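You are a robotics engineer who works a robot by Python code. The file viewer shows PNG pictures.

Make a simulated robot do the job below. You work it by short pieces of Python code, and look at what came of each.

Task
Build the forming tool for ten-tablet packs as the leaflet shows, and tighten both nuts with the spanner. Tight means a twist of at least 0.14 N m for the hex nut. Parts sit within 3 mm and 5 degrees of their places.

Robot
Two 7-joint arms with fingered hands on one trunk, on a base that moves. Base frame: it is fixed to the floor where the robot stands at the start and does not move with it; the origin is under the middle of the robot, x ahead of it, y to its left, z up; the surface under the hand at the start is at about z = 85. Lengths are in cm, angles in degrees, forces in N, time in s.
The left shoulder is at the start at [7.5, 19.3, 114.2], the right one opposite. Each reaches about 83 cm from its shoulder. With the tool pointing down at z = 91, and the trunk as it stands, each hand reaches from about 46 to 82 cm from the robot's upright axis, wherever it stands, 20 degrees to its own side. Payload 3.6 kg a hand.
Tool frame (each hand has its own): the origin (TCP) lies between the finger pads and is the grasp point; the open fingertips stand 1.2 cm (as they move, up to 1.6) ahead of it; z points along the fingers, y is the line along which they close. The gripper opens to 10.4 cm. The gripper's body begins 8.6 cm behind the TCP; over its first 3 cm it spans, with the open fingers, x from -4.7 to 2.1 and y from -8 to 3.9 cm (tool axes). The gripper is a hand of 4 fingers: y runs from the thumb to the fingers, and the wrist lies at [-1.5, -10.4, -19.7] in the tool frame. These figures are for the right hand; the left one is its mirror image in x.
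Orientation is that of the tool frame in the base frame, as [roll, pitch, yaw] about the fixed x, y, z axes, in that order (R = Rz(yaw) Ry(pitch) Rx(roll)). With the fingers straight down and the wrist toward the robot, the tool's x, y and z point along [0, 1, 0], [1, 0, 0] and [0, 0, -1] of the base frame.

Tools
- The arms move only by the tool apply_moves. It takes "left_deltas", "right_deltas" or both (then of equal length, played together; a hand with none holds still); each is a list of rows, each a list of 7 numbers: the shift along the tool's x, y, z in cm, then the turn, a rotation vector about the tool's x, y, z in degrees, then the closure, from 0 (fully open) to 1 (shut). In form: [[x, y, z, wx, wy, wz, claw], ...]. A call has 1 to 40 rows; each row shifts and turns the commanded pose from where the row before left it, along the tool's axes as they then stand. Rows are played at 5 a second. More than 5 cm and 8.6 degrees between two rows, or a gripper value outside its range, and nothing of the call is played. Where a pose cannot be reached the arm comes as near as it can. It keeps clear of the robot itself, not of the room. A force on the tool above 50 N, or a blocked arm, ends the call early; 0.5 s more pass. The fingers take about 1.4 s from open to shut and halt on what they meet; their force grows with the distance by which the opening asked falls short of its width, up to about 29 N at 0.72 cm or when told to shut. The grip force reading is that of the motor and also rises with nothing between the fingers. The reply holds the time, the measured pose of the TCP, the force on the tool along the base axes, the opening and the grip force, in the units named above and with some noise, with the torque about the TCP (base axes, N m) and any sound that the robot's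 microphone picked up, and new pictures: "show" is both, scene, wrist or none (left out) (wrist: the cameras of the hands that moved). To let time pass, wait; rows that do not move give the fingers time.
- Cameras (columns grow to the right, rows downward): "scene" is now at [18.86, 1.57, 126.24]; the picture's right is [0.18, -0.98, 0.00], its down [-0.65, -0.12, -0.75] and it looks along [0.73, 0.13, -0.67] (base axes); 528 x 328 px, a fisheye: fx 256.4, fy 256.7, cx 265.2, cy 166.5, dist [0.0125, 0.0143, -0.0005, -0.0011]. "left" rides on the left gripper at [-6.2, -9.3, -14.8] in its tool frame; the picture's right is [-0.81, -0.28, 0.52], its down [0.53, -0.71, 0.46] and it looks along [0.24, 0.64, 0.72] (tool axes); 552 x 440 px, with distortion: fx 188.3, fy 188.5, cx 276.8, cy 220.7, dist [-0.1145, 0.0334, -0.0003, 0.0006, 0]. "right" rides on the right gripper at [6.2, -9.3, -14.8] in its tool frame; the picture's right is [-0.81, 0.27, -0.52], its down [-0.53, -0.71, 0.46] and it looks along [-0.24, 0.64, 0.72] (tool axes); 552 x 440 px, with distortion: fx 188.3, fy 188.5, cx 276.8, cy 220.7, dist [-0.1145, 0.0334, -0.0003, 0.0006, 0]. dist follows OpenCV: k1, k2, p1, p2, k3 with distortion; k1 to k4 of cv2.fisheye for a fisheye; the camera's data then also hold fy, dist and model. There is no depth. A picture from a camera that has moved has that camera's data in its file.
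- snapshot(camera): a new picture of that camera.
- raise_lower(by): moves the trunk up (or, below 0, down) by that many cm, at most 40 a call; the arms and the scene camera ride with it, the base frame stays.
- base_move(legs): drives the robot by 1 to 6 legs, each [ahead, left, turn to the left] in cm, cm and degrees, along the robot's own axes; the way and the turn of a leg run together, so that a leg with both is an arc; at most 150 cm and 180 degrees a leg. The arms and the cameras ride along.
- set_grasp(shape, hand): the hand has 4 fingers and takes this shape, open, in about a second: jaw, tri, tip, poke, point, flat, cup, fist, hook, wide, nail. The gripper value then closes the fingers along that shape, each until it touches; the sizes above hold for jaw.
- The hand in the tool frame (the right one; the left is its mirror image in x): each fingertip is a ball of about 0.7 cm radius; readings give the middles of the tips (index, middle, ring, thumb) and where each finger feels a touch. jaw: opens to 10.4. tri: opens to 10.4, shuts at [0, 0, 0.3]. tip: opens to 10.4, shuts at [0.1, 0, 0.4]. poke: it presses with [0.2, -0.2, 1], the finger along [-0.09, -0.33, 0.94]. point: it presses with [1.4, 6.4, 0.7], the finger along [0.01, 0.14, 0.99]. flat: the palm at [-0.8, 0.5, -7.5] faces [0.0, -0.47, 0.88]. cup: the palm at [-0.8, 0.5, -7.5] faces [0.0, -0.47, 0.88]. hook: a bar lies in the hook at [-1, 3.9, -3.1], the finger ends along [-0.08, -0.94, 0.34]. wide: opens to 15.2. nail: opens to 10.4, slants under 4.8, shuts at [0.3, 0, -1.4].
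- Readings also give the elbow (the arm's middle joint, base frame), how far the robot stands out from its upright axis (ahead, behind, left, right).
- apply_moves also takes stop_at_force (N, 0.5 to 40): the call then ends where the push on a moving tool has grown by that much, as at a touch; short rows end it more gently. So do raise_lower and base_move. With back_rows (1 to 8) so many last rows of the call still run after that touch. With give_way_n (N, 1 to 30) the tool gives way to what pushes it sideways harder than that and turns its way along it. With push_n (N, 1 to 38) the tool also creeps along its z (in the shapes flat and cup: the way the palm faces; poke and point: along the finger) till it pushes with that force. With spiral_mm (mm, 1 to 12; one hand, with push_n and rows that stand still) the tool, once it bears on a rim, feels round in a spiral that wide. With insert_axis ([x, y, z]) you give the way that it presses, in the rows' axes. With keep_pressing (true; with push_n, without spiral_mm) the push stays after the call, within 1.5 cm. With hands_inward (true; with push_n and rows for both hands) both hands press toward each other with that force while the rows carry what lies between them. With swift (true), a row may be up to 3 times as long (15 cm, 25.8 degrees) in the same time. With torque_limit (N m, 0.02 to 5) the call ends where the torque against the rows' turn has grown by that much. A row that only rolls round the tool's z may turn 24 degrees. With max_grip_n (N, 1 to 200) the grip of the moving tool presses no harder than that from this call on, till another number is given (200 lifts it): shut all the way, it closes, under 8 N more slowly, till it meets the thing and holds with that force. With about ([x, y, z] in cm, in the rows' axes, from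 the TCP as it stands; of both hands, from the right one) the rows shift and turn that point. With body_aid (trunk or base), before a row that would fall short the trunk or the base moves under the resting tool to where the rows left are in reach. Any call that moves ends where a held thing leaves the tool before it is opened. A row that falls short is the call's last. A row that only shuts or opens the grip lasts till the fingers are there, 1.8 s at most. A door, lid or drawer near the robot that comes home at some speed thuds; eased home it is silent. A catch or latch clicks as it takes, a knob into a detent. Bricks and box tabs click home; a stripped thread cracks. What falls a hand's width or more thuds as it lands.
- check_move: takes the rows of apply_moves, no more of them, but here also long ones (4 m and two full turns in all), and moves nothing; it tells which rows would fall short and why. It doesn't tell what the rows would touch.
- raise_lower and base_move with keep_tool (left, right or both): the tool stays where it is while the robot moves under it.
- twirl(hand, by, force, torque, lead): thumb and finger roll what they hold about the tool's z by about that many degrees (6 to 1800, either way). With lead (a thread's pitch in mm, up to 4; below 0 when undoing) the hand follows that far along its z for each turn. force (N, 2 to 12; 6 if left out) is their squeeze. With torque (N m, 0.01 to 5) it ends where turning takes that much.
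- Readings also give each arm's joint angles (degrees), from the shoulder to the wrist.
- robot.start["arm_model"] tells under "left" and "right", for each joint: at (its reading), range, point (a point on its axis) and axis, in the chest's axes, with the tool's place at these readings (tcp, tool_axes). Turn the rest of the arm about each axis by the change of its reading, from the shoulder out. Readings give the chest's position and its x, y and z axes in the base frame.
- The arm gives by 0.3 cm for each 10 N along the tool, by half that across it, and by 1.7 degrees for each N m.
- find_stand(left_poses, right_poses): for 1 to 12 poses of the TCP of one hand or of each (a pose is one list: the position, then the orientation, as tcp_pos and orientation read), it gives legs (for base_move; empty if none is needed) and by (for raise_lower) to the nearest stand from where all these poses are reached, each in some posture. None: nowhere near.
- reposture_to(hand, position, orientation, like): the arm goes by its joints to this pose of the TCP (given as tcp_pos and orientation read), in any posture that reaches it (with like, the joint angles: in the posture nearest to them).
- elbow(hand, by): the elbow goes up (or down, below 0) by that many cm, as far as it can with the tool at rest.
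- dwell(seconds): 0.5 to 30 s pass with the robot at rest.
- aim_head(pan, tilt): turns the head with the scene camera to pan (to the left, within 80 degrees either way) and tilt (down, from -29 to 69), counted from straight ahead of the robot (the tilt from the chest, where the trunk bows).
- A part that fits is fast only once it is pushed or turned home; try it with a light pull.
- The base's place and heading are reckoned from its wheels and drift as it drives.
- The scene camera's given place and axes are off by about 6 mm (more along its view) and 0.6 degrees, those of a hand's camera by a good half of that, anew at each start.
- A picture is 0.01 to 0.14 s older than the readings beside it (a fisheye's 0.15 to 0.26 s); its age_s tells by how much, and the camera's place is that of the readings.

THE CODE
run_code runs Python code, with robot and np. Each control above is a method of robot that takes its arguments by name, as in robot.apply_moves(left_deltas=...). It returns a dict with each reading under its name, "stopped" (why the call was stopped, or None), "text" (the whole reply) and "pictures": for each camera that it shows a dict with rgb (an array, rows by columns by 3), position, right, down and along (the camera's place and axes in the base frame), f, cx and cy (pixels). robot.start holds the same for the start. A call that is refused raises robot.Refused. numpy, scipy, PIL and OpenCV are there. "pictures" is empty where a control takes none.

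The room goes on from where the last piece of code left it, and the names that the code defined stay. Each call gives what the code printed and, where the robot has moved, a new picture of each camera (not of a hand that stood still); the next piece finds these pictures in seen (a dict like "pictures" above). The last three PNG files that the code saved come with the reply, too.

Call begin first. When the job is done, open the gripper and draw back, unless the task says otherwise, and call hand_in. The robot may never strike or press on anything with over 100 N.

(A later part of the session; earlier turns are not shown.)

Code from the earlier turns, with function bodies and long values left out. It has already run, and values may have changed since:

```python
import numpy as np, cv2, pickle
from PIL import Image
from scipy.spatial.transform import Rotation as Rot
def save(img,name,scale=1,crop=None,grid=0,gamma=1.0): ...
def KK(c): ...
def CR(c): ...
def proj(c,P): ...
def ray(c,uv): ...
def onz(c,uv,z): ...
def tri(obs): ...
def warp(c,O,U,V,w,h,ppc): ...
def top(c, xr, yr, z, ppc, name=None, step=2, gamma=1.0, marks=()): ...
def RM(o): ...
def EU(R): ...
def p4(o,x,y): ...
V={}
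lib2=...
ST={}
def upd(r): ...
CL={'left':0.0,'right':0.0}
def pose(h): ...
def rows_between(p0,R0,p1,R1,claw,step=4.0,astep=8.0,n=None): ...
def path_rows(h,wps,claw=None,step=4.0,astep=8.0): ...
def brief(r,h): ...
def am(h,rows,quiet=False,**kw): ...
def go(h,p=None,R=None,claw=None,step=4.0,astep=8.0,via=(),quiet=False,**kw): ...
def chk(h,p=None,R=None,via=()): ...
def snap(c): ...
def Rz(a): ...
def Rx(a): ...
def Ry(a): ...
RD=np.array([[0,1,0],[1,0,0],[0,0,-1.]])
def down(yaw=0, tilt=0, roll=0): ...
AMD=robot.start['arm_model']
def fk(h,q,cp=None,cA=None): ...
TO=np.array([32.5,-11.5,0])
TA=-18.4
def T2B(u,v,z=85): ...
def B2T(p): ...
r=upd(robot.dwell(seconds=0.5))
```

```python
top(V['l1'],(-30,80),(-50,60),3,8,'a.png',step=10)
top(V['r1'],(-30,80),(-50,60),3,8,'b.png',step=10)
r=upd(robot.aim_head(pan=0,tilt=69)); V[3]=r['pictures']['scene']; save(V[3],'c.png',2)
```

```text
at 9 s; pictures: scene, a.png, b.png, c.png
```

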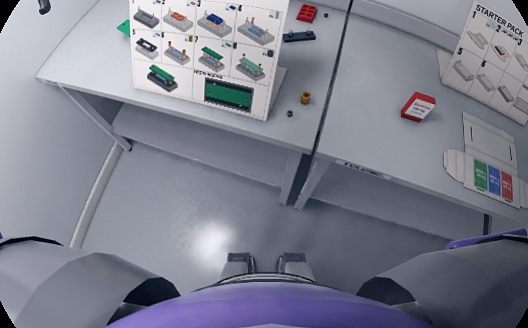

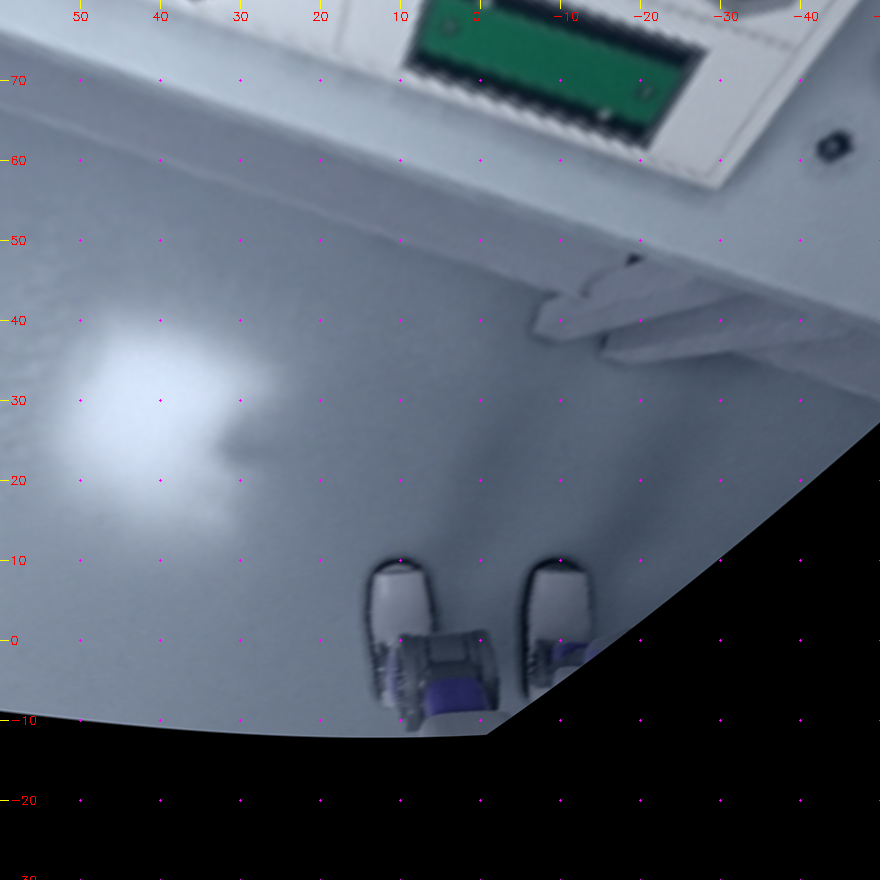

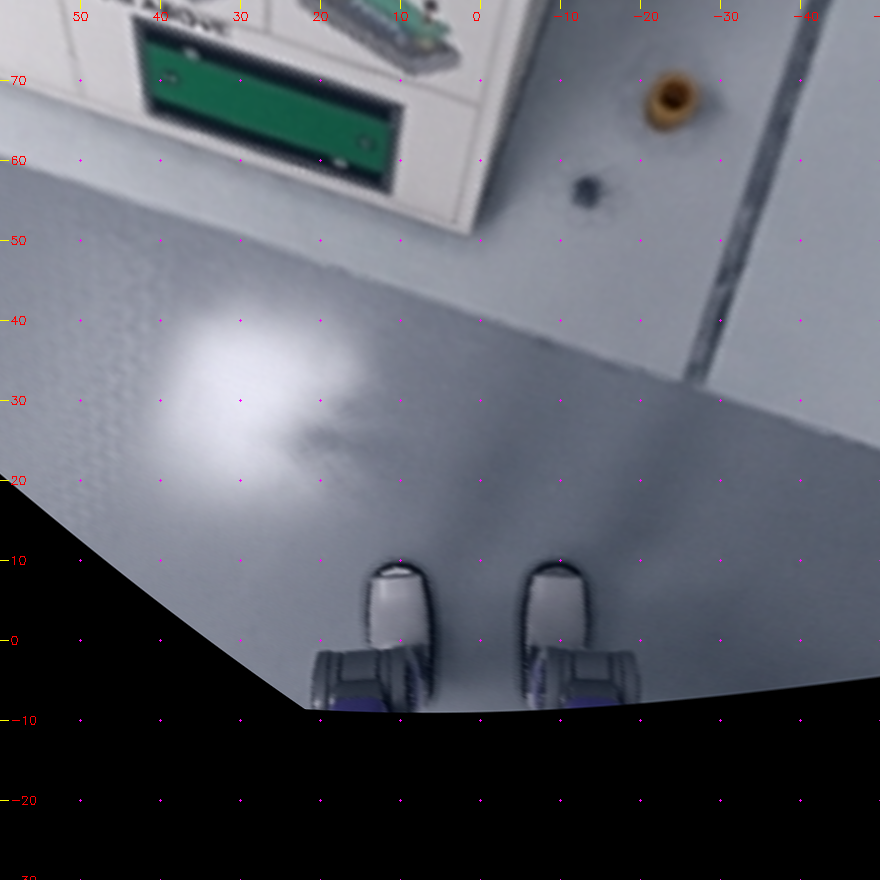

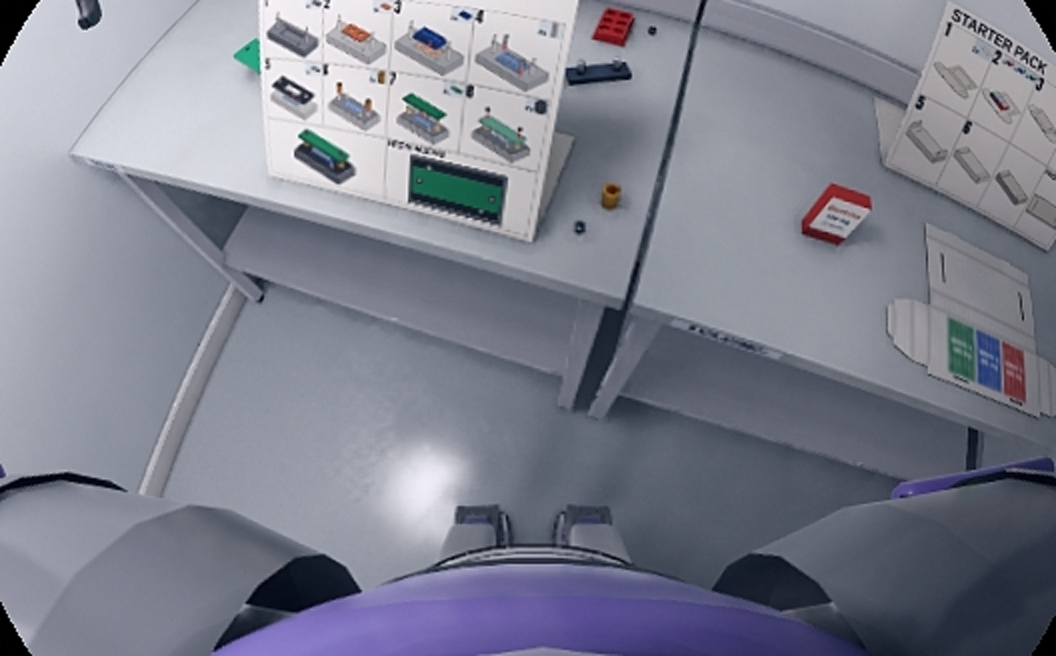

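```python
def base_to(u,v,hd=0,**kw):
    x,y,a=ST['robot x, y, heading']; P=T2B(u,v,0)
    d=(P-np.array([x,y,0]))@Rz(a); da=TA+hd-a
    legs=[]
    if np.linalg.norm(d)>0.3: legs.append([float(d[0]),float(d[1]),0.])
    if abs(da)>0.5: legs.append([0.,0.,float(da)])
    r=upd(robot.base_move(legs=legs,**kw)); x,y,a=ST['robot x, y, heading']
    print('base at',B2T([x,y,0])[:2],a-TA,'stop',r['stopped'],'out',r['stands out']); return r
r=upd(robot.aim_head(pan=0,tilt=50))
r=base_to(-22,28)
print(r['text'])
```

```text
base at [-21.58  28.38] 0.5 stop None out [49.0, 26.0, 54.1, 41.7]
time: 14.1
left_tcp_pos: [65.99, 37.03, 129.52]
left_orientation: [179.9, 0.0, 72.2]
left_force: [-0.4, 0.3, 0.3]
left_ft_torque: [0.02, 0.0, 0.0]
left_opening: 10.37
left_grip_force: 0.0
left_shape: jaw
left_fingertips: [[-0.59, 5.76, 0.34], [1.07, 5.92, 0.39], [2.86, 5.97, -0.05], [0.05, -5.85, 0.2]]
left_joint angles: [80.4, 62.3, -28.7, 122.3, 76.1, -110.1, 44.7]
left_elbow: [50.73, 61.34, 128.75]
right_tcp_pos: [58.56, 3.29, 129.45]
right_orientation: [179.9, 0.2, 72.3]
right_force: [-0.6, -0.4, -0.3]
right_ft_torque: [-0.03, 0.01, -0.01]
right_opening: 10.37
right_grip_force: 0.0
right_shape: jaw
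right_fingertips: [[0.58, 5.79, 0.34], [-1.15, 5.86, 0.47], [-2.75, 5.91, 0.02], [-0.07, -5.85, 0.16]]
right_joint angles: [109.8, 34.6, -68.4, 115.4, -105.7, 104.7, -105.2]
right_elbow: [36.47, -18.74, 137.96]
trunk travel left (down, up): [-53.4, 0.2]
robot x, y, heading: [20.98, 22.24, -17.9]
stands out: [49.0, 26.0, 54.1, 41.7]
chest position: [19.77, 22.93, 131.48]
chest axes: [[0.9447, -0.3012, -0.1297], [0.3037, 0.9528, -0.0002], [0.1237, -0.0392, 0.9915]]
head pan, tilt: [0.1, 50.1]
at 14 s; pictures: scene, right, left
```

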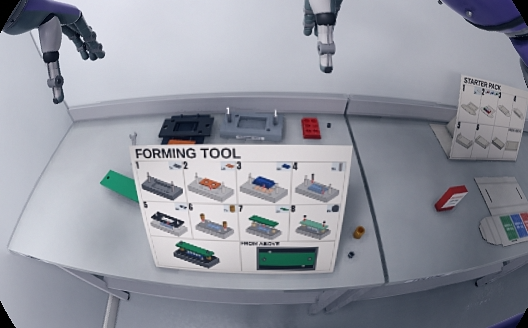

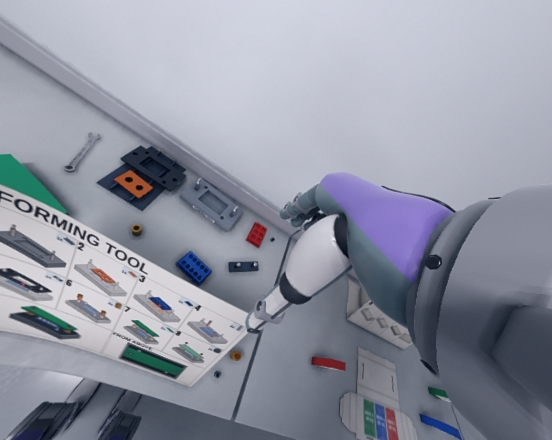

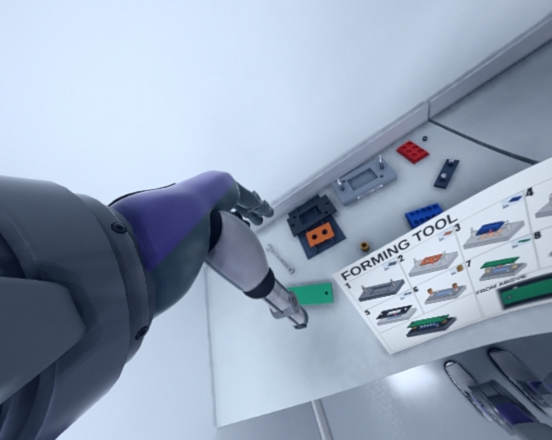

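```python
lib3 = r'''
# all in table frame: x=u (into the table), y=v (left), z up
FR={'O':np.array([32.5,-11.5,0.]),'A':-18.4}
def T2B(p): return FR['O']+Rz(FR['A'])@np.asarray(p,float)
def B2T(p): return (np.asarray(p,float)-FR['O'])@Rz(FR['A'])
def D2T(d): return np.asarray(d,float)@Rz(FR['A'])
def camT(c):
    if c.get('T'): return c
    c=dict(c); c['position']=B2T(c['position'])
    for k in('right','down','along'): c[k]=D2T(c[k])
    c['T']=True; return c
PIC={}
def upd(r):
    for k,v in r.items():
        if k not in('pictures','text'): ST[k]=v
    for k in list(r.get('pictures',{})):
        r['pictures'][k]=camT(r['pictures'][k]); PIC[k]=r['pictures'][k]
    return r
def pose(h): return B2T(ST[h+'_tcp_pos']),Rz(-FR['A'])@RM(ST[h+'_orientation'])
def force(h): return D2T(ST[h+'_force'])
def ori(R):
    # inverse of down(): yaw,tilt,roll
    e=Rot.from_matrix(R@RD.T).as_euler('ZYX',degrees=True); return np.array([e[0],-e[1],e[2]])
def brief(r,h):
    p,R=pose(h)
    print('t',r['time'],h,'p',p,'ytr',ori(R).round(1),'F',force(h).round(1),'T',D2T(r[h+'_ft_torque']),'op',r[h+'_opening'],'gf',r[h+'_grip_force'],'el',B2T(r[h+'_elbow']).round(1),('STOP: '+str(r['stopped'])) if r['stopped'] else '')
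    for l in r['text'].split('\n'):
        k=l.split(':')[0]
        if not any(k.endswith(e) for e in('time','tcp_pos','orientation','_force','ft_torque','opening','_shape','fingertips','joint angles','_elbow','(down, up)','heading','stands out','chest position','chest axes','pan, tilt')) and l.strip(): print('   |',l)
def snap(c):
    r=upd(robot.snapshot(camera=c)); return r['pictures'][c]
def chest(): return B2T(ST['chest position']),Rz(-FR['A'])@np.array(ST['chest axes']).T
def fkT(h,q=None):
    if q is None: q=ST[h+'_joint angles']
    return fk(h,q,*chest())
def basepos():
    x,y,a=ST['robot x, y, heading']; p=B2T([x,y,0]); return np.array([p[0],p[1],a-FR['A']])
def base_to(u,v,hd=0,turn_first=False,**kw):
    b=basepos(); da=hd-b[2]; legs=[]
    d=np.array([u-b[0],v-b[1],0])@Rz(hd if turn_first else b[2])
    if np.linalg.norm(d)>0.3: legs.append([float(d[0]),float(d[1]),0.])
    if abs(da)>0.7: legs.insert(0 if turn_first else len(legs),[0.,0.,float(da)])
    r=upd(robot.base_move(legs=legs,**kw))
    print('base at',basepos(),'stop',r['stopped'],'out',r['stands out']); return r
def trunk(by,**kw):
    r=upd(robot.raise_lower(by=float(by),**kw)); c,A=chest()
    print('chest',c,'bow',round(np.degrees(np.arcsin(-A[2,0])),1),'travel',r['trunk travel left (down, up)'],'out',r['stands out'],'stop',r['stopped']); return r
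def poseB(p,R): return [float(x) for x in T2B(p)],[float(x) for x in EU(Rz(FR['A'])@R)]
'''
open('lib3.py','w').write(lib3); exec(lib3)
V['r2']=camT(seen['right']);V['l2']=camT(seen['left']);V['s2']=camT(seen['scene'])
top(V['r2'],(-2,66),(-5,95),85,12,'a.png',step=5)
top(V['l2'],(-2,66),(-5,95),85,12,'b.png',step=5)
save(V['s2'],'c.png',5,(120,95,380,285))
```

```text
at 14 s; pictures: a.png, b.png, c.png
```

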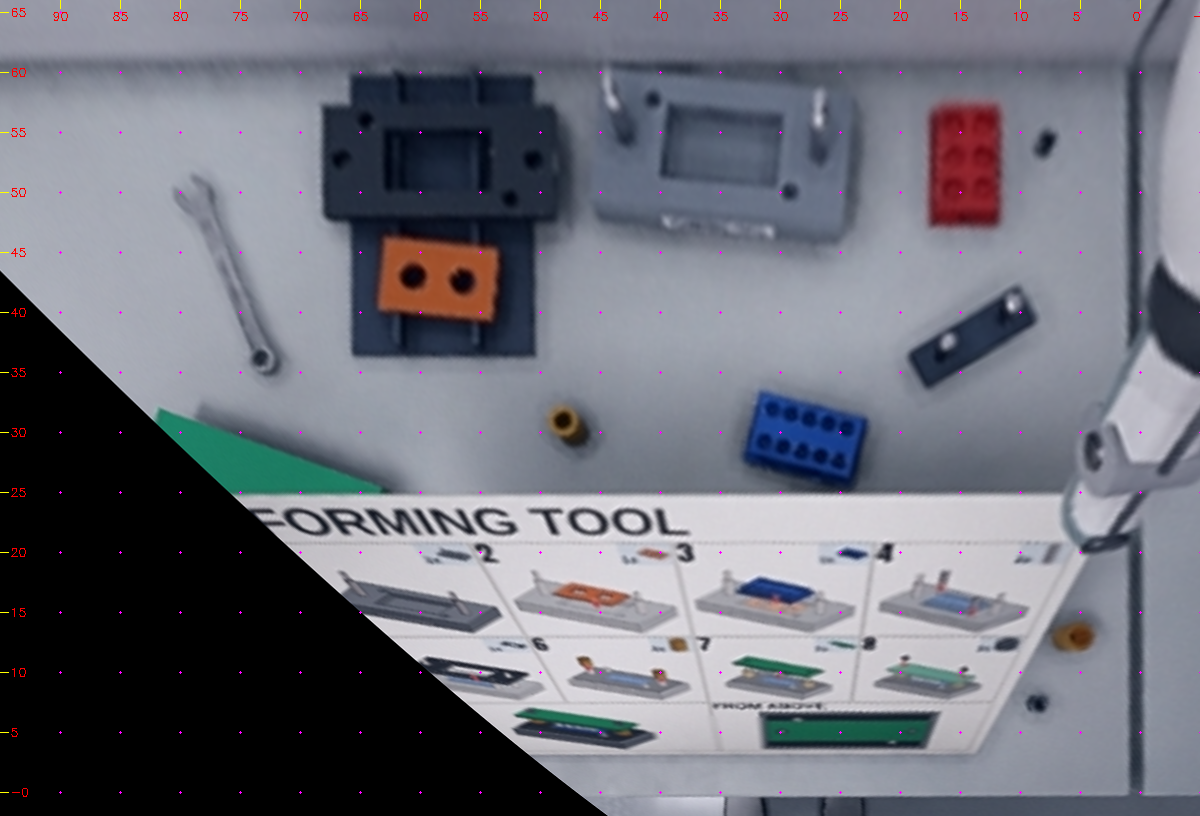

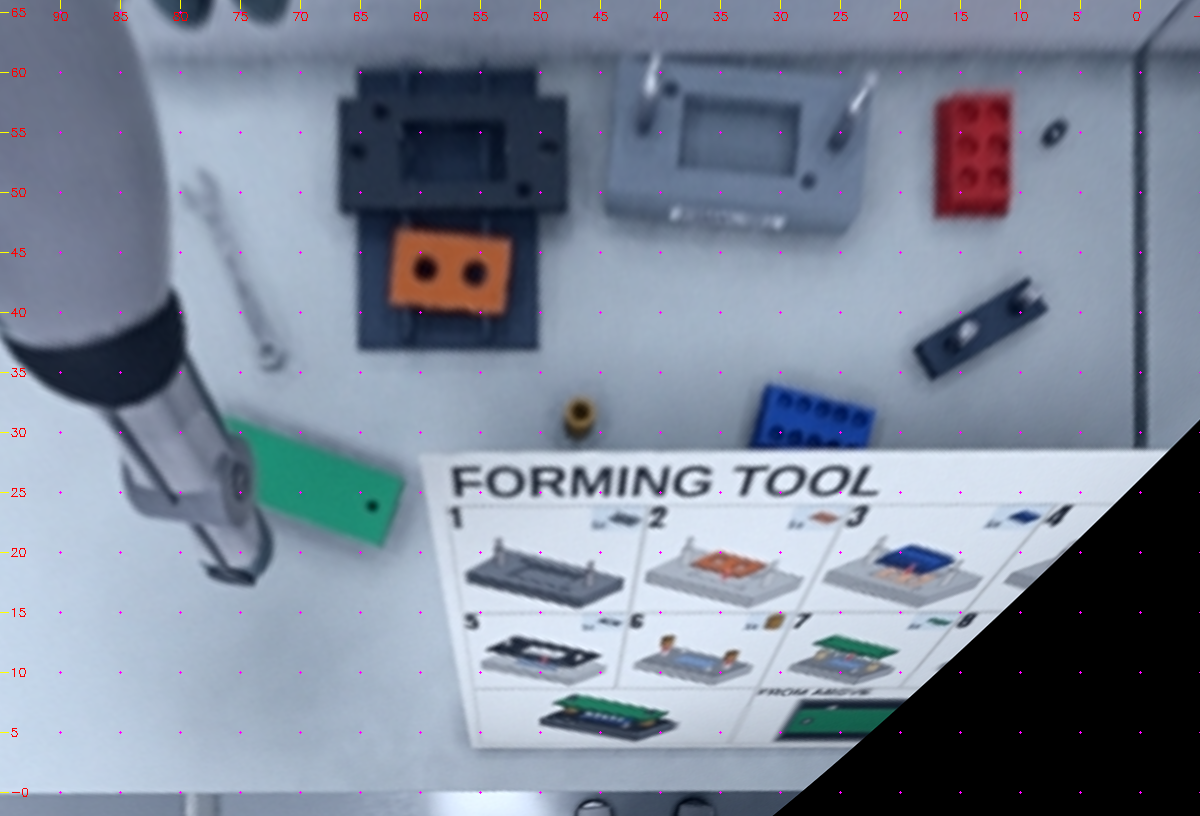

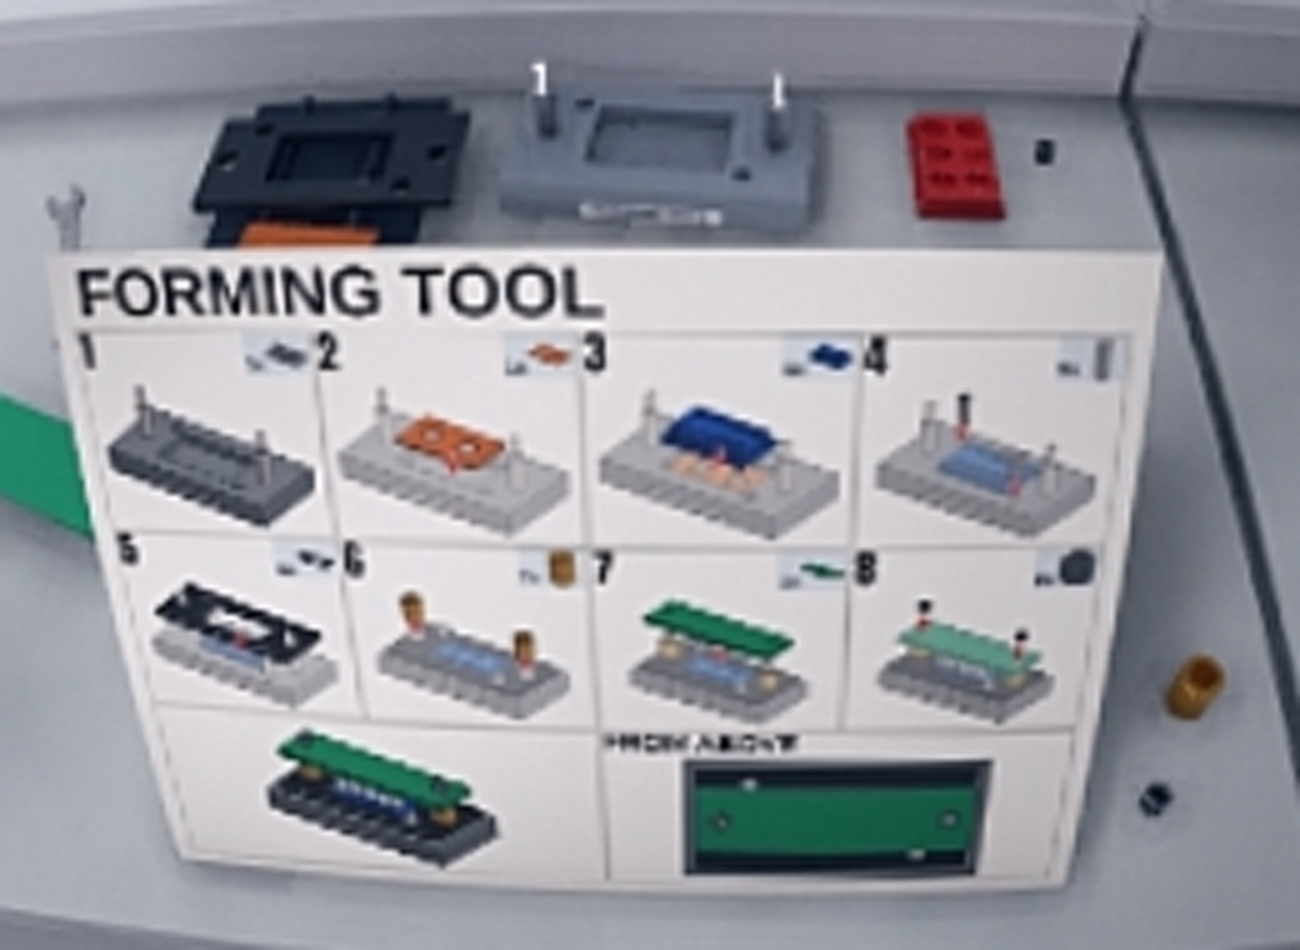

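```python
import time
r=trunk(-14,keep_tool='both'); brief(r,'left'); brief(r,'right')
LF=[]
for p,t in [(12,60),(14.3,61.2),(10.2,58.7),(13.1,57.5),(11.3,62.4)]:
    r=upd(robot.aim_head(pan=p,tilt=t)); LF.append(r['pictures']['scene'])
print(LF[0]['position'])
save(LF[0],'a.png',2.5)
```

```text
chest [-15.96  28.81 116.85] bow 28.8 travel [-39.4, 14.2] out [49.0, 26.0, 53.1, 39.6] stop None
t 17.1 left p [ 16.4   56.64 129.61] ytr [0.6 0.1 0. ] F [-0.3 -0.1  0. ] T [ 0.01  0.03 -0.04] op 10.37 gf 0.1 el [ -2.6  74.5 127.3] 
t 17.1 right p [ 20.14  22.19 129.54] ytr [ 0.7  0.1 -0.2] F [-0.5  0.5  0.4] T [ 0.02 -0.02  0.01] op 10.37 gf 0.0 el [  9.   -3.1 133.1] 
[ -4.9   30.29 125.59]
at 22 s; pictures: scene, a.png
```

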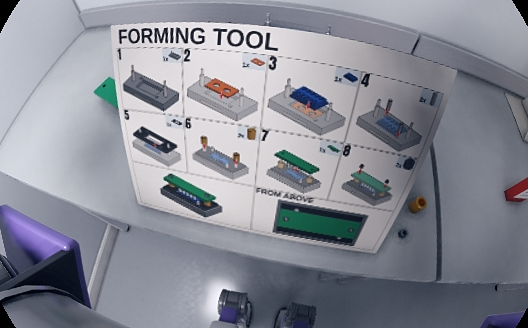

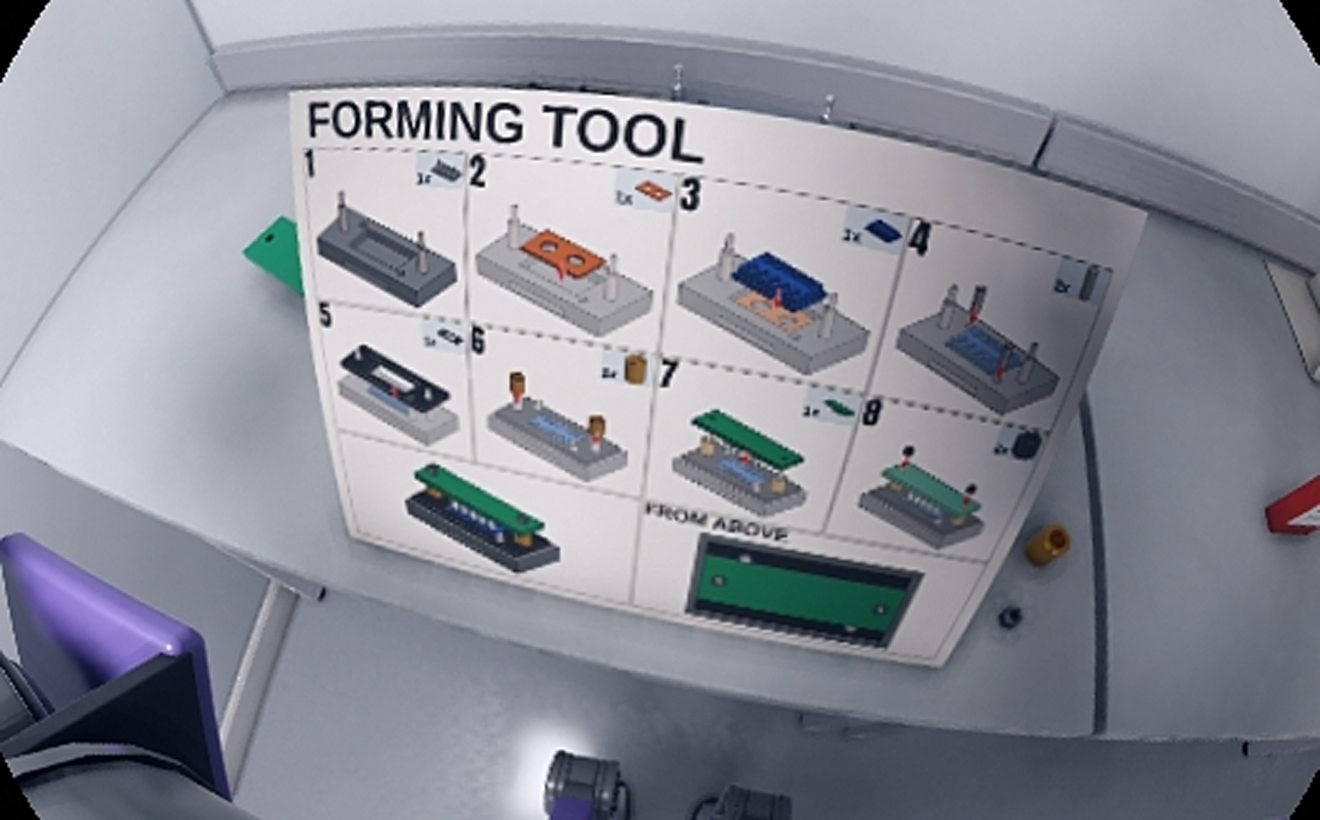

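```python
def stack(imgs,motion=cv2.MOTION_HOMOGRAPHY):
    ref=cv2.cvtColor(imgs[0],cv2.COLOR_RGB2GRAY); acc=imgs[0].astype(np.float32); n=1
    for im in imgs[1:]:
        W=np.eye(3,dtype=np.float32)
        try:
            _,W=cv2.findTransformECC(ref,cv2.cvtColor(im,cv2.COLOR_RGB2GRAY),W,motion,(3,80,1e-6),None,7)
            acc+=cv2.warpPerspective(im,W,ref.shape[::-1],flags=cv2.INTER_LINEAR|cv2.WARP_INVERSE_MAP,borderMode=cv2.BORDER_REPLICATE); n+=1
        except Exception as e: print('fail')
    return acc/n
def sharp(a,s,k=1.0): return np.clip(a+k*(a-cv2.GaussianBlur(a,(0,0),s)),0,255).astype(np.uint8)
ims=[warp(c,[19.2,56.5,111.5],[0,-1,0],[-0.51,0,-0.86],44,32,45) for c in LF]
A=sharp(stack(ims),6,0.8)
Image.fromarray(A[150:1080,:1000]).save('a.png');Image.fromarray(A[150:1080,980:]).save('b.png');Image.fromarray(A[1000:]).save('c.png')
```

```text
at 22 s; pictures: a.png, b.png, c.png
```

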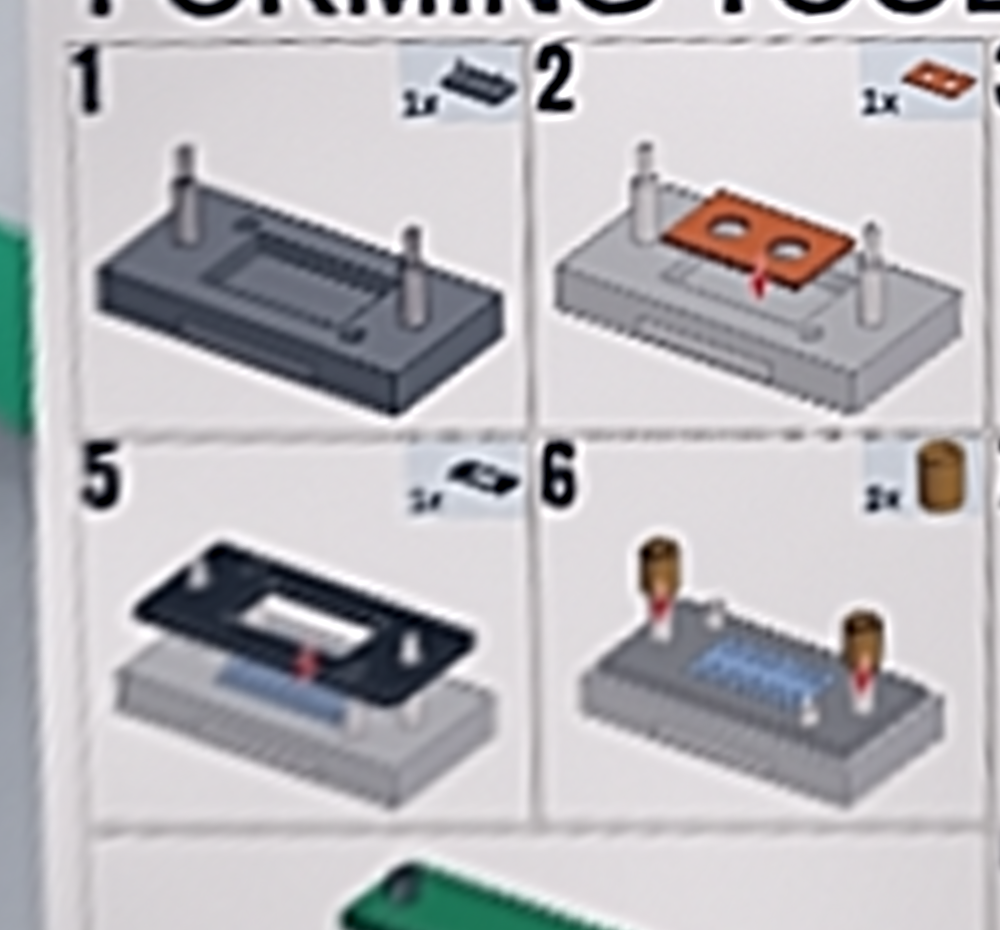

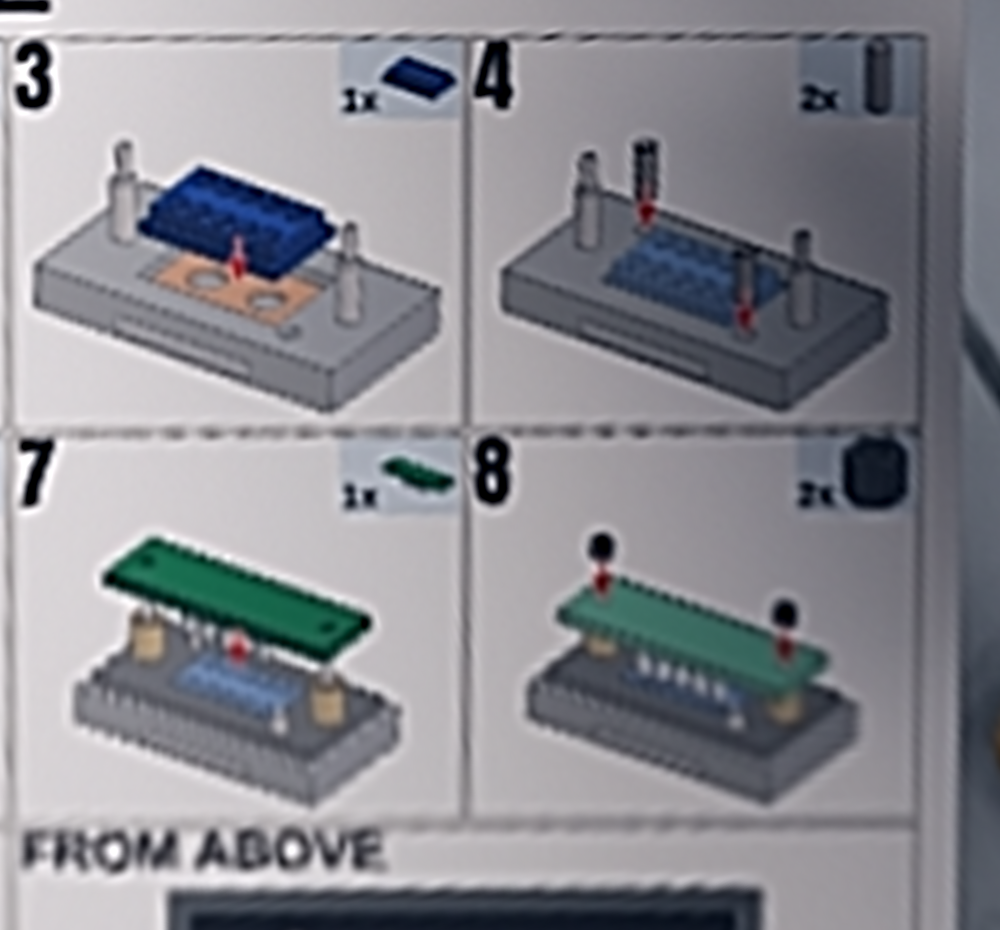

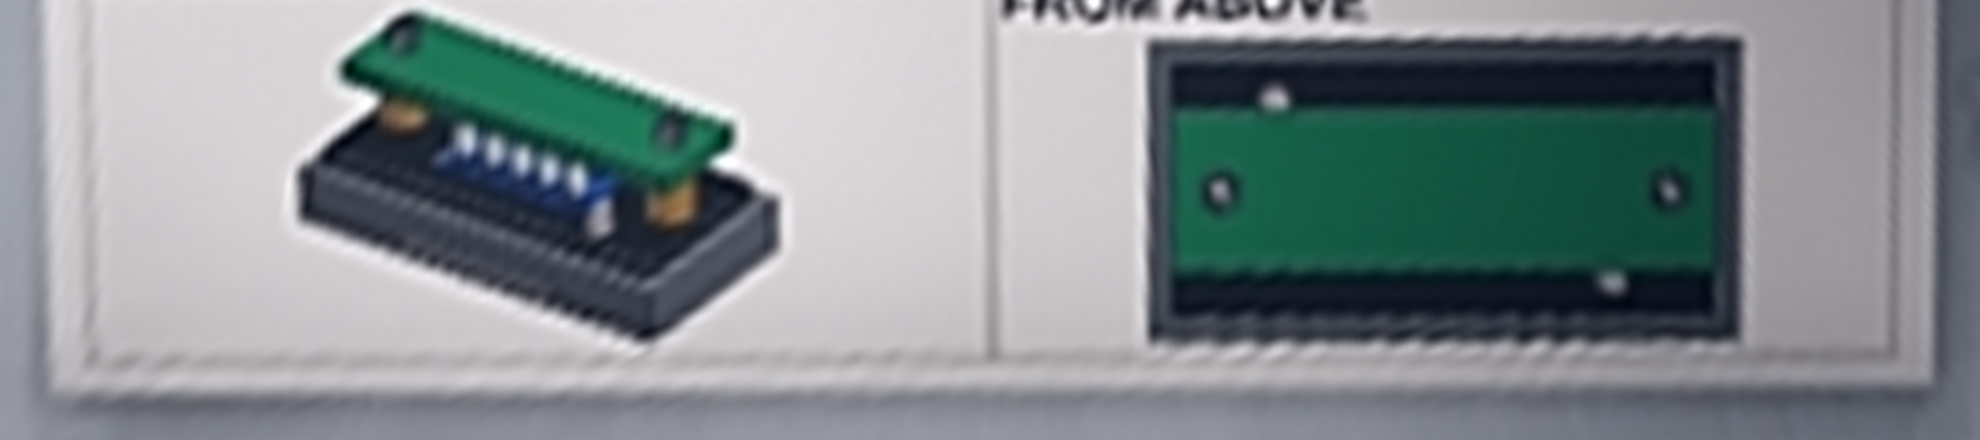

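```python
lib4 = r'''
def rodr(a,t):
    K=np.array([[0,-a[2],a[1]],[a[2],0,-a[0]],[-a[1],a[0],0]]); return np.eye(3)+np.sin(t)*K+(1-np.cos(t))*K@K
AM={h:dict(p=np.array(AMD[h]['point']),a=np.array(AMD[h]['axis'])/np.linalg.norm(AMD[h]['axis'],axis=1)[:,None],at=np.array(AMD[h]['at']),rg=np.array(AMD[h]['range']),tcp=np.array(AMD[h]['tcp']),RT=Rot.from_matrix(np.array(AMD[h]['tool_axes']).T).as_matrix()) for h in('left','right')}
def fk(h,q,cp,cA):
    m=AM[h]; R=cA.copy(); t=cp.copy(); pts=np.zeros((7,3)); axs=np.zeros((7,3)); dq=np.radians(np.asarray(q)-m['at'])
    for i in range(7):
        p=m['p'][i]; pts[i]=R@p+t; axs[i]=R@m['a'][i]
        R=R@rodr(m['a'][i],dq[i]); t=pts[i]-R@p
    return R@m['tcp']+t,R@m['RT'],pts,axs
def rotv(R):
    w=np.array([R[2,1]-R[1,2],R[0,2]-R[2,0],R[1,0]-R[0,1]])/2; s=np.linalg.norm(w); c=(np.trace(R)-1)/2
    return w*np.arctan2(s,c)/s if s>1e-9 else w
def ik(h,p,R,q0,cp,cA,it=60,mar=1.0):
    m=AM[h]; q=np.array(q0,float); lo=m['rg'][:,0]+mar; hi=m['rg'][:,1]-mar
    for k in range(it):
        P,RT,pts,axs=fk(h,q,cp,cA)
        e=np.r_[p-P,20*rotv(R@RT.T)]; n=np.linalg.norm(e)
        if n<0.03: return q,n
        if n>12: e=e*12/n
        J=np.vstack([np.cross(axs,P-pts).T,20*axs.T]); w=np.ones(7)
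        for j in range(3):
            Jw=J*w; d=np.degrees(w*(Jw.T@np.linalg.solve(Jw@Jw.T+1.0*np.eye(6),e)))
            bad=((q<=lo+1e-6)&(d<0))|((q>=hi-1e-6)&(d>0))
            if not bad.any(): break
            w[bad]=0
        q=np.clip(q+d,lo,hi)
    return q,n
LB=np.array([3.6,85.]); LT=np.array([19.0,111.3]); LV=(13.2,55.5)
def dleaf(P):
    P=np.atleast_2d(P); d=LT-LB; s=np.clip(((P[:,[0,2]]-LB)@d)/(d@d),0,1)
    Q=np.c_[LB[0]+s*d[0],np.clip(P[:,1],*LV),LB[1]+s*d[1]]
    return np.linalg.norm(P-Q,axis=1)
def spheres(h,P,RT,pts=None):
    sx=1 if h=='right' else -1; out=[]
    if pts is not None:
        for s in np.linspace(0,1,9): out.append(np.r_[pts[1]+s*(pts[3]-pts[1]),7.0])
        for s in np.linspace(0,1,11): out.append(np.r_[pts[3]+s*(pts[5]-pts[3]),6.5-1.5*s])
    for t,r in [((-1.5,-10.4,-19.7),5.5),((-1.5,-7.1,-15.3),5),((-1.3,-3,-10.5),4.8),((-1.2,2,-7),3.8),((6.2,-9.3,-14.8),3.3),((0,-5,-4),2.2),((-1,4.5,-2.5),3)]:
        out.append(np.r_[P+RT@(np.array(t)*[sx,1,1]),r])
    return np.array(out)
def clear(h,q,cp,cA):
    P,RT,pts,axs=fk(h,q,cp,cA); S=spheres(h,P,RT,pts)
    return float((dleaf(S[:,:3])-S[:,3]).min())
def clearnow(h): return round(clear(h,ST[h+'_joint angles'],*chest()),1)
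TRK=[(0.1,-1.40,131.33,7.5),(14.2,5.62,116.85,28.8),(16.1,5.82,115.21,30.1)]
def chest_at(u,v,hd,dn):
    a=np.array(sorted(TRK)); x,z,b=[np.interp(dn,a[:,0],a[:,i]) for i in(1,2,3)]
    return np.array([u,v,0])+Rz(hd)@np.array([x,0,z]),Rz(hd)@Ry(b)
def sols(h,p,R,cp,cA,n=14,seed=0):
    rg=AM[h]['rg']; rs=np.random.RandomState(seed); out=[]
    for i in range(n):
        q0=rg[:,0]+(0.15+0.7*rs.rand(7))*(rg[:,1]-rg[:,0])
        q,e=ik(h,np.asarray(p,float),R,q0,cp,cA)
        if e<0.1: out.append((clear(h,q,cp,cA),q,fk(h,q,cp,cA)[2][3]))
    return sorted(out,key=lambda x:-x[0])
'''
open('lib4.py','w').write(lib4); exec(lib4)
for dn in (10,7,4,0):
    r=trunk(ST['trunk travel left (down, up)'][1]-dn,keep_tool='both')
    c,A=chest(); b=basepos(); TRK.append((r['trunk travel left (down, up)'][1],c[0]-b[0],c[2],np.degrees(np.arcsin(-A[2,0]))))
print(np.array(sorted(TRK)))
brief(r,'left');brief(r,'right'); print(ST['left_joint angles'],ST['right_joint angles'])
t0=time.time()
for u in(-12,):
  for dn in(0,7):
    for v in (35,50):
      cp,cA=chest_at(u,v,0,dn)
      for yaw in(-45,0,45,85):
        S=sols('right',[53,34.3,88],down(yaw),cp,cA,n=10)
        print(u,dn,v,yaw,len(S),[(round(x[0],1),x[1].round(),x[2].round()) for x in S[:1]])
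print(time.time()-t0)
```

```text
chest [-16.96  28.7  121.21] bow 25.0 travel [-43.6, 10.0] out [49.0, 26.0, 54.4, 40.7] stop None
chest [-18.1   28.72 124.65] bow 21.1 travel [-46.6, 7.0] out [49.0, 26.0, 55.0, 41.6] stop None
chest [-19.85  28.66 127.9 ] bow 16.0 travel [-49.6, 4.0] out [49.0, 26.0, 55.3, 42.1] stop None
chest [-22.82  28.57 131.43] bow 7.3 travel [-53.6, 0.0] out [49.1, 26.0, 55.2, 42.2] stop None
[[  0.    -1.26 131.43   7.33]
 [  0.1   -1.4  131.33   7.5 ]
 [  4.     1.73 127.9   16.03]
 [  7.     3.48 124.65  21.06]
 [ 10.     4.62 121.21  25.02]
 [ 14.2    5.62 116.85  28.8 ]
 [ 16.1    5.82 115.21  30.1 ]]
t 27.6 left p [ 16.53  56.66 129.4 ] ytr [ 0.6 -0.2  0. ] F [ 0.7 -0.1  0. ] T [-0.   -0.03  0.01] op 10.37 gf 0.1 el [-11.3  76.9 136.6] 
t 27.6 right p [ 20.24  22.12 129.3 ] ytr [ 0.7  0.1 -0.2] F [0.1 0.3 0.8] T [-0.01  0.01 -0.01] op 10.37 gf 0.1 el [  4.   -6.5 141.5] 
[124.2, 73.9, -82.6, 122.0, 86.6, -89.6, 47.8] [119.3, 36.8, -80.1, 115.3, -100.6, 96.0, -103.2]
-12 0 35 -45 0 []
-12 0 35 0 0 []
-12 0 35 45 0 []
-12 0 35 85 0 []
-12 0 50 -45 0 []
-12 0 50 0 9 [(4.2, array([  88.,    9., -142.,   37.,   99.,  -20.,   46.]), array([ 19.,  28., 124.]))]
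-12 0 50 45 0 []
-12 0 50 85 0 []
-12 7 35 -45 8 [(2.1, array([ 108.,  -16., -146.,   33.,   96.,  -63.,  103.]), array([ 23.,  26., 120.]))]
-12 7 35 0 6 [(5.1, array([ 113.,    3., -132.,   62., -111.,   39.,  -98.]), array([ 25.,  16., 123.]))]
-12 7 35 45 5 [(-5.3, array([ 69., -10.,  -3.,  51.,  17., -70., -39.]), array([ 18.,  21., 106.]))]
-12 7 35 85 0 []
-12 7 50 -45 10 [(6.8, array([ 118.,    6., -146.,   61.,  -97.,   53.,  -68.]), array([ 25.,  29., 125.]))]
-12 7 50 0 8 [(8.0, array([ 121.,   19., -146.,   73., -114.,   24.,  -96.]), array([ 23.,  22., 127.]))]
-12 7 50 45 6 [(-1.4, array([ 97.,  31., -96.,  55., 107., -39., -32.]), array([ 21.,  17., 117.]))]
-12 7 50 85 0 []
4.098931074142456
at 28 s; pictures: scene
```

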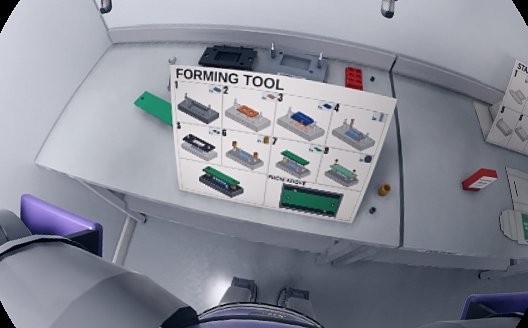

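```python
p,R=pose('right')
chk('right',[5,-5,125],down(20,-15))
r=go('right',[5,-5,125],down(20,-15),show='wrist')
print(ST['right_joint angles'])
save(PIC['right'],'a.png',2,grid=50)
save(snap('left'),'b.png',2,grid=50)
V['r3']=PIC['right'];V['l3']=PIC['left']
```

```text
every row is in reach
right fingertips at the last pose, as now bent (base frame): [[41.1, -16.9, 123.3], [41.2, -18.6, 123.2], [41.3, -20.3, 123.6], [29.8, -17.8, 126.5]]
t 29.9 right p [  4.82  -4.72 125.04] ytr [ 20.  -15.1   0.1] F [ 0.5  0.7 -0.2] T [0.03 0.01 0.01] op 10.37 gf 0.1 el [-20.3 -22.  132.6] 
   | right joints allow a turn about the tool's z of: [40.0, -10.0]
[111.6, 94.0, -70.1, 127.8, -74.8, 96.6, -162.3]
at 30 s; pictures: scene, right, a.png, b.png
```

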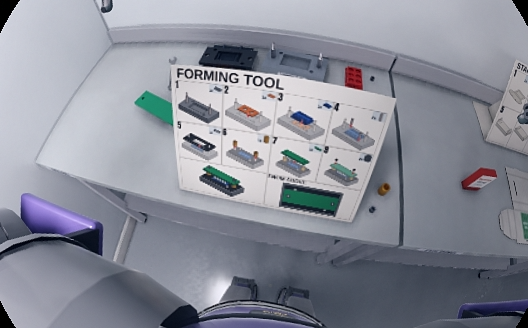

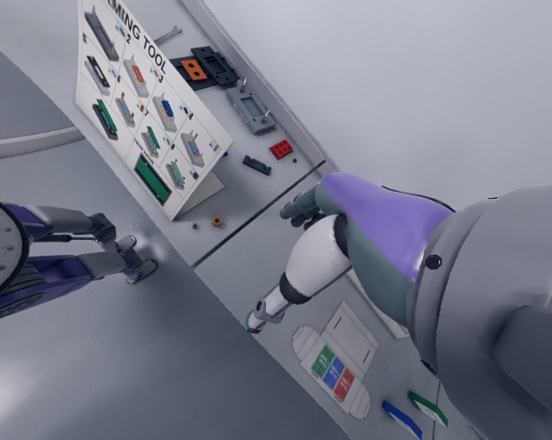

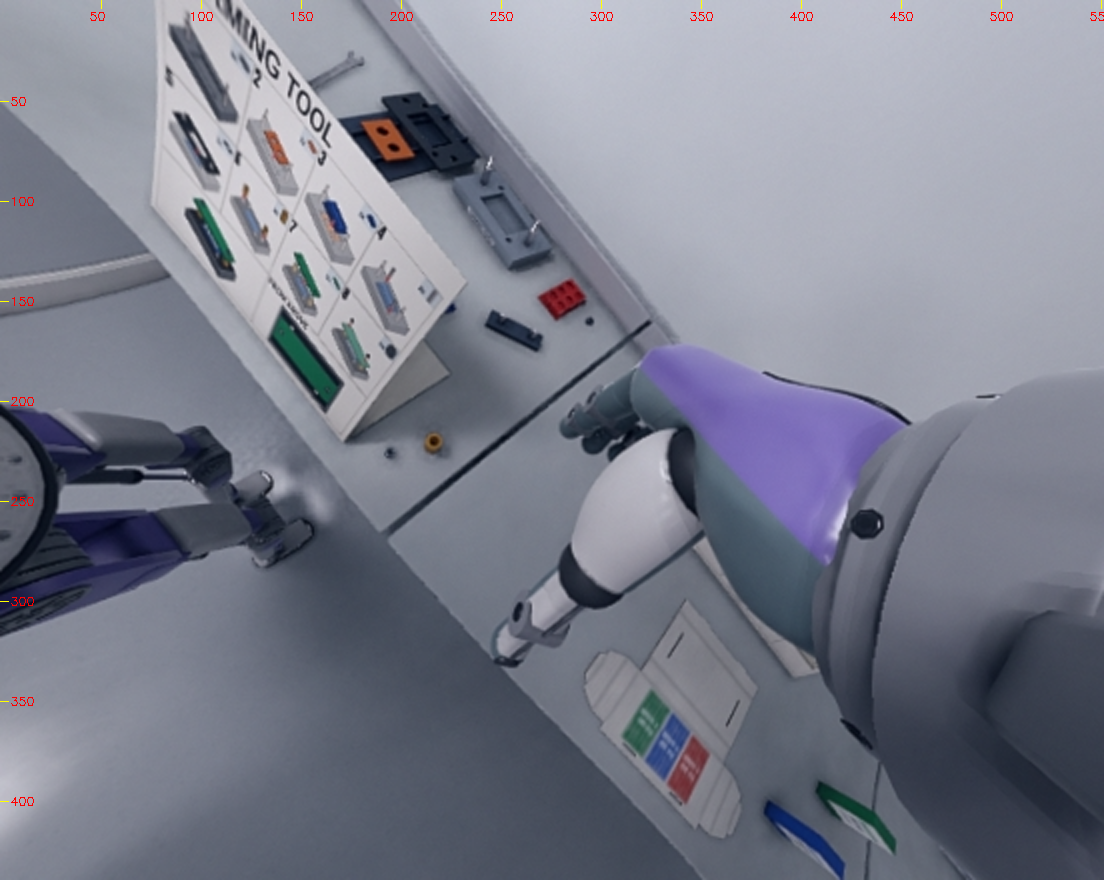

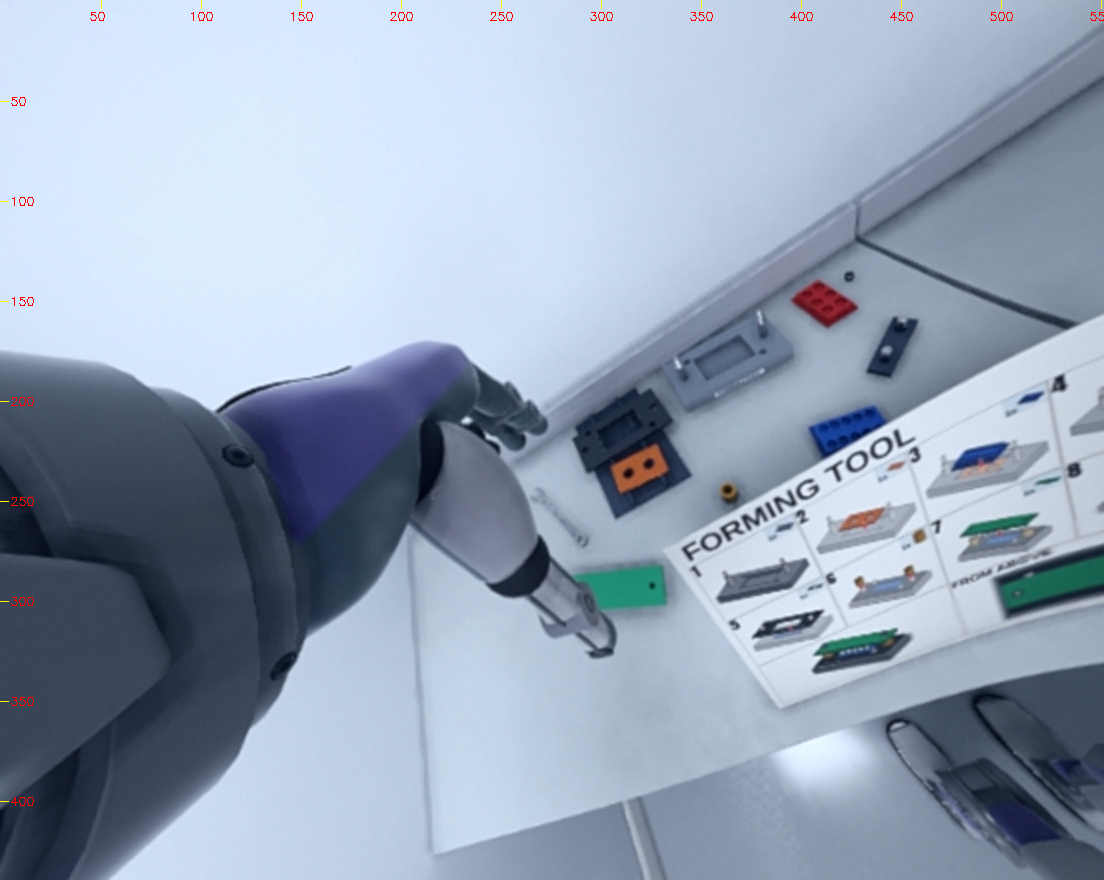

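```python
def side(c,ur,zr,v,ppc,name,step=10):
    img=np.ascontiguousarray(warp(c,[ur[0],v,zr[1]],[1,0,0],[0,0,-1],ur[1]-ur[0],zr[1]-zr[0],ppc))
    for u in np.arange(np.ceil(ur[0]/step)*step,ur[1],step):
        X=int((u-ur[0])*ppc); cv2.line(img,(X,0),(X,img.shape[0]),(255,255,0),1); cv2.putText(img,'%g'%u,(X+2,15),0,.45,(255,0,0),1)
    for z in np.arange(np.ceil(zr[0]/step)*step,zr[1],step):
        Y=int((zr[1]-z)*ppc); cv2.putText(img,'%g'%z,(2,Y+4),0,.45,(255,0,0),1)
    Image.fromarray(img).save(name)
side(V['r3'],(-50,15),(-5,125),18.4,7,'a.png')
r=trunk(-10,keep_tool='both'); V['r4']=snap('right')
side(V['r4'],(-50,15),(-5,125),18.4,7,'b.png')
print(basepos()); brief(r,'right'); brief(r,'left')
# shelf and leg from the earlier scene picture
c=camT(V[3])
for z in(0,15,20,25,30): print(z,onz(c,[(283,204),(280,188),(135,141)],z))
```

```text
chest [-18.01  28.72 124.2 ] bow 21.6 travel [-46.1, 7.6] out [45.8, 26.0, 54.9, 56.9] stop None
[-21.58  28.37   0.5 ]
t 31.7 right p [  4.78  -4.72 125.09] ytr [ 19.9 -15.    0.1] F [-0.9 -0.6 -0.8] T [-0.03  0.03  0.01] op 10.37 gf 0.0 el [-14.  -21.6 125.7] 
   | right hand out of reach, approached as far as the arm can: row 1
t 31.7 left p [ 16.45  56.56 129.63] ytr [ 0.6 -0.  -0. ] F [ 0.4 -0.8  0. ] T [-0.03  0.01  0.  ] op 10.37 gf 0.0 el [ -6.3  76.7 130.9] 
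   | right hand out of reach, approached as far as the arm can: row 1
0 [[  4.89   3.3    0.  ]
 [ 13.28   7.71   0.  ]
 [ 12.8  108.41   0.  ]]
15 [[ 1.31  3.23 15.  ]
 [ 8.8   7.16 15.  ]
 [ 8.37 97.09 15.  ]]
20 [[ 0.12  3.2  20.  ]
 [ 7.31  6.98 20.  ]
 [ 6.9  93.32 20.  ]]
25 [[-1.07  3.18 25.  ]
 [ 5.82  6.8  25.  ]
 [ 5.42 89.55 25.  ]]
30 [[-2.27  3.16 30.  ]
 [ 4.32  6.62 30.  ]
 [ 3.95 85.77 30.  ]]
at 32 s; pictures: scene, a.png, b.png
```

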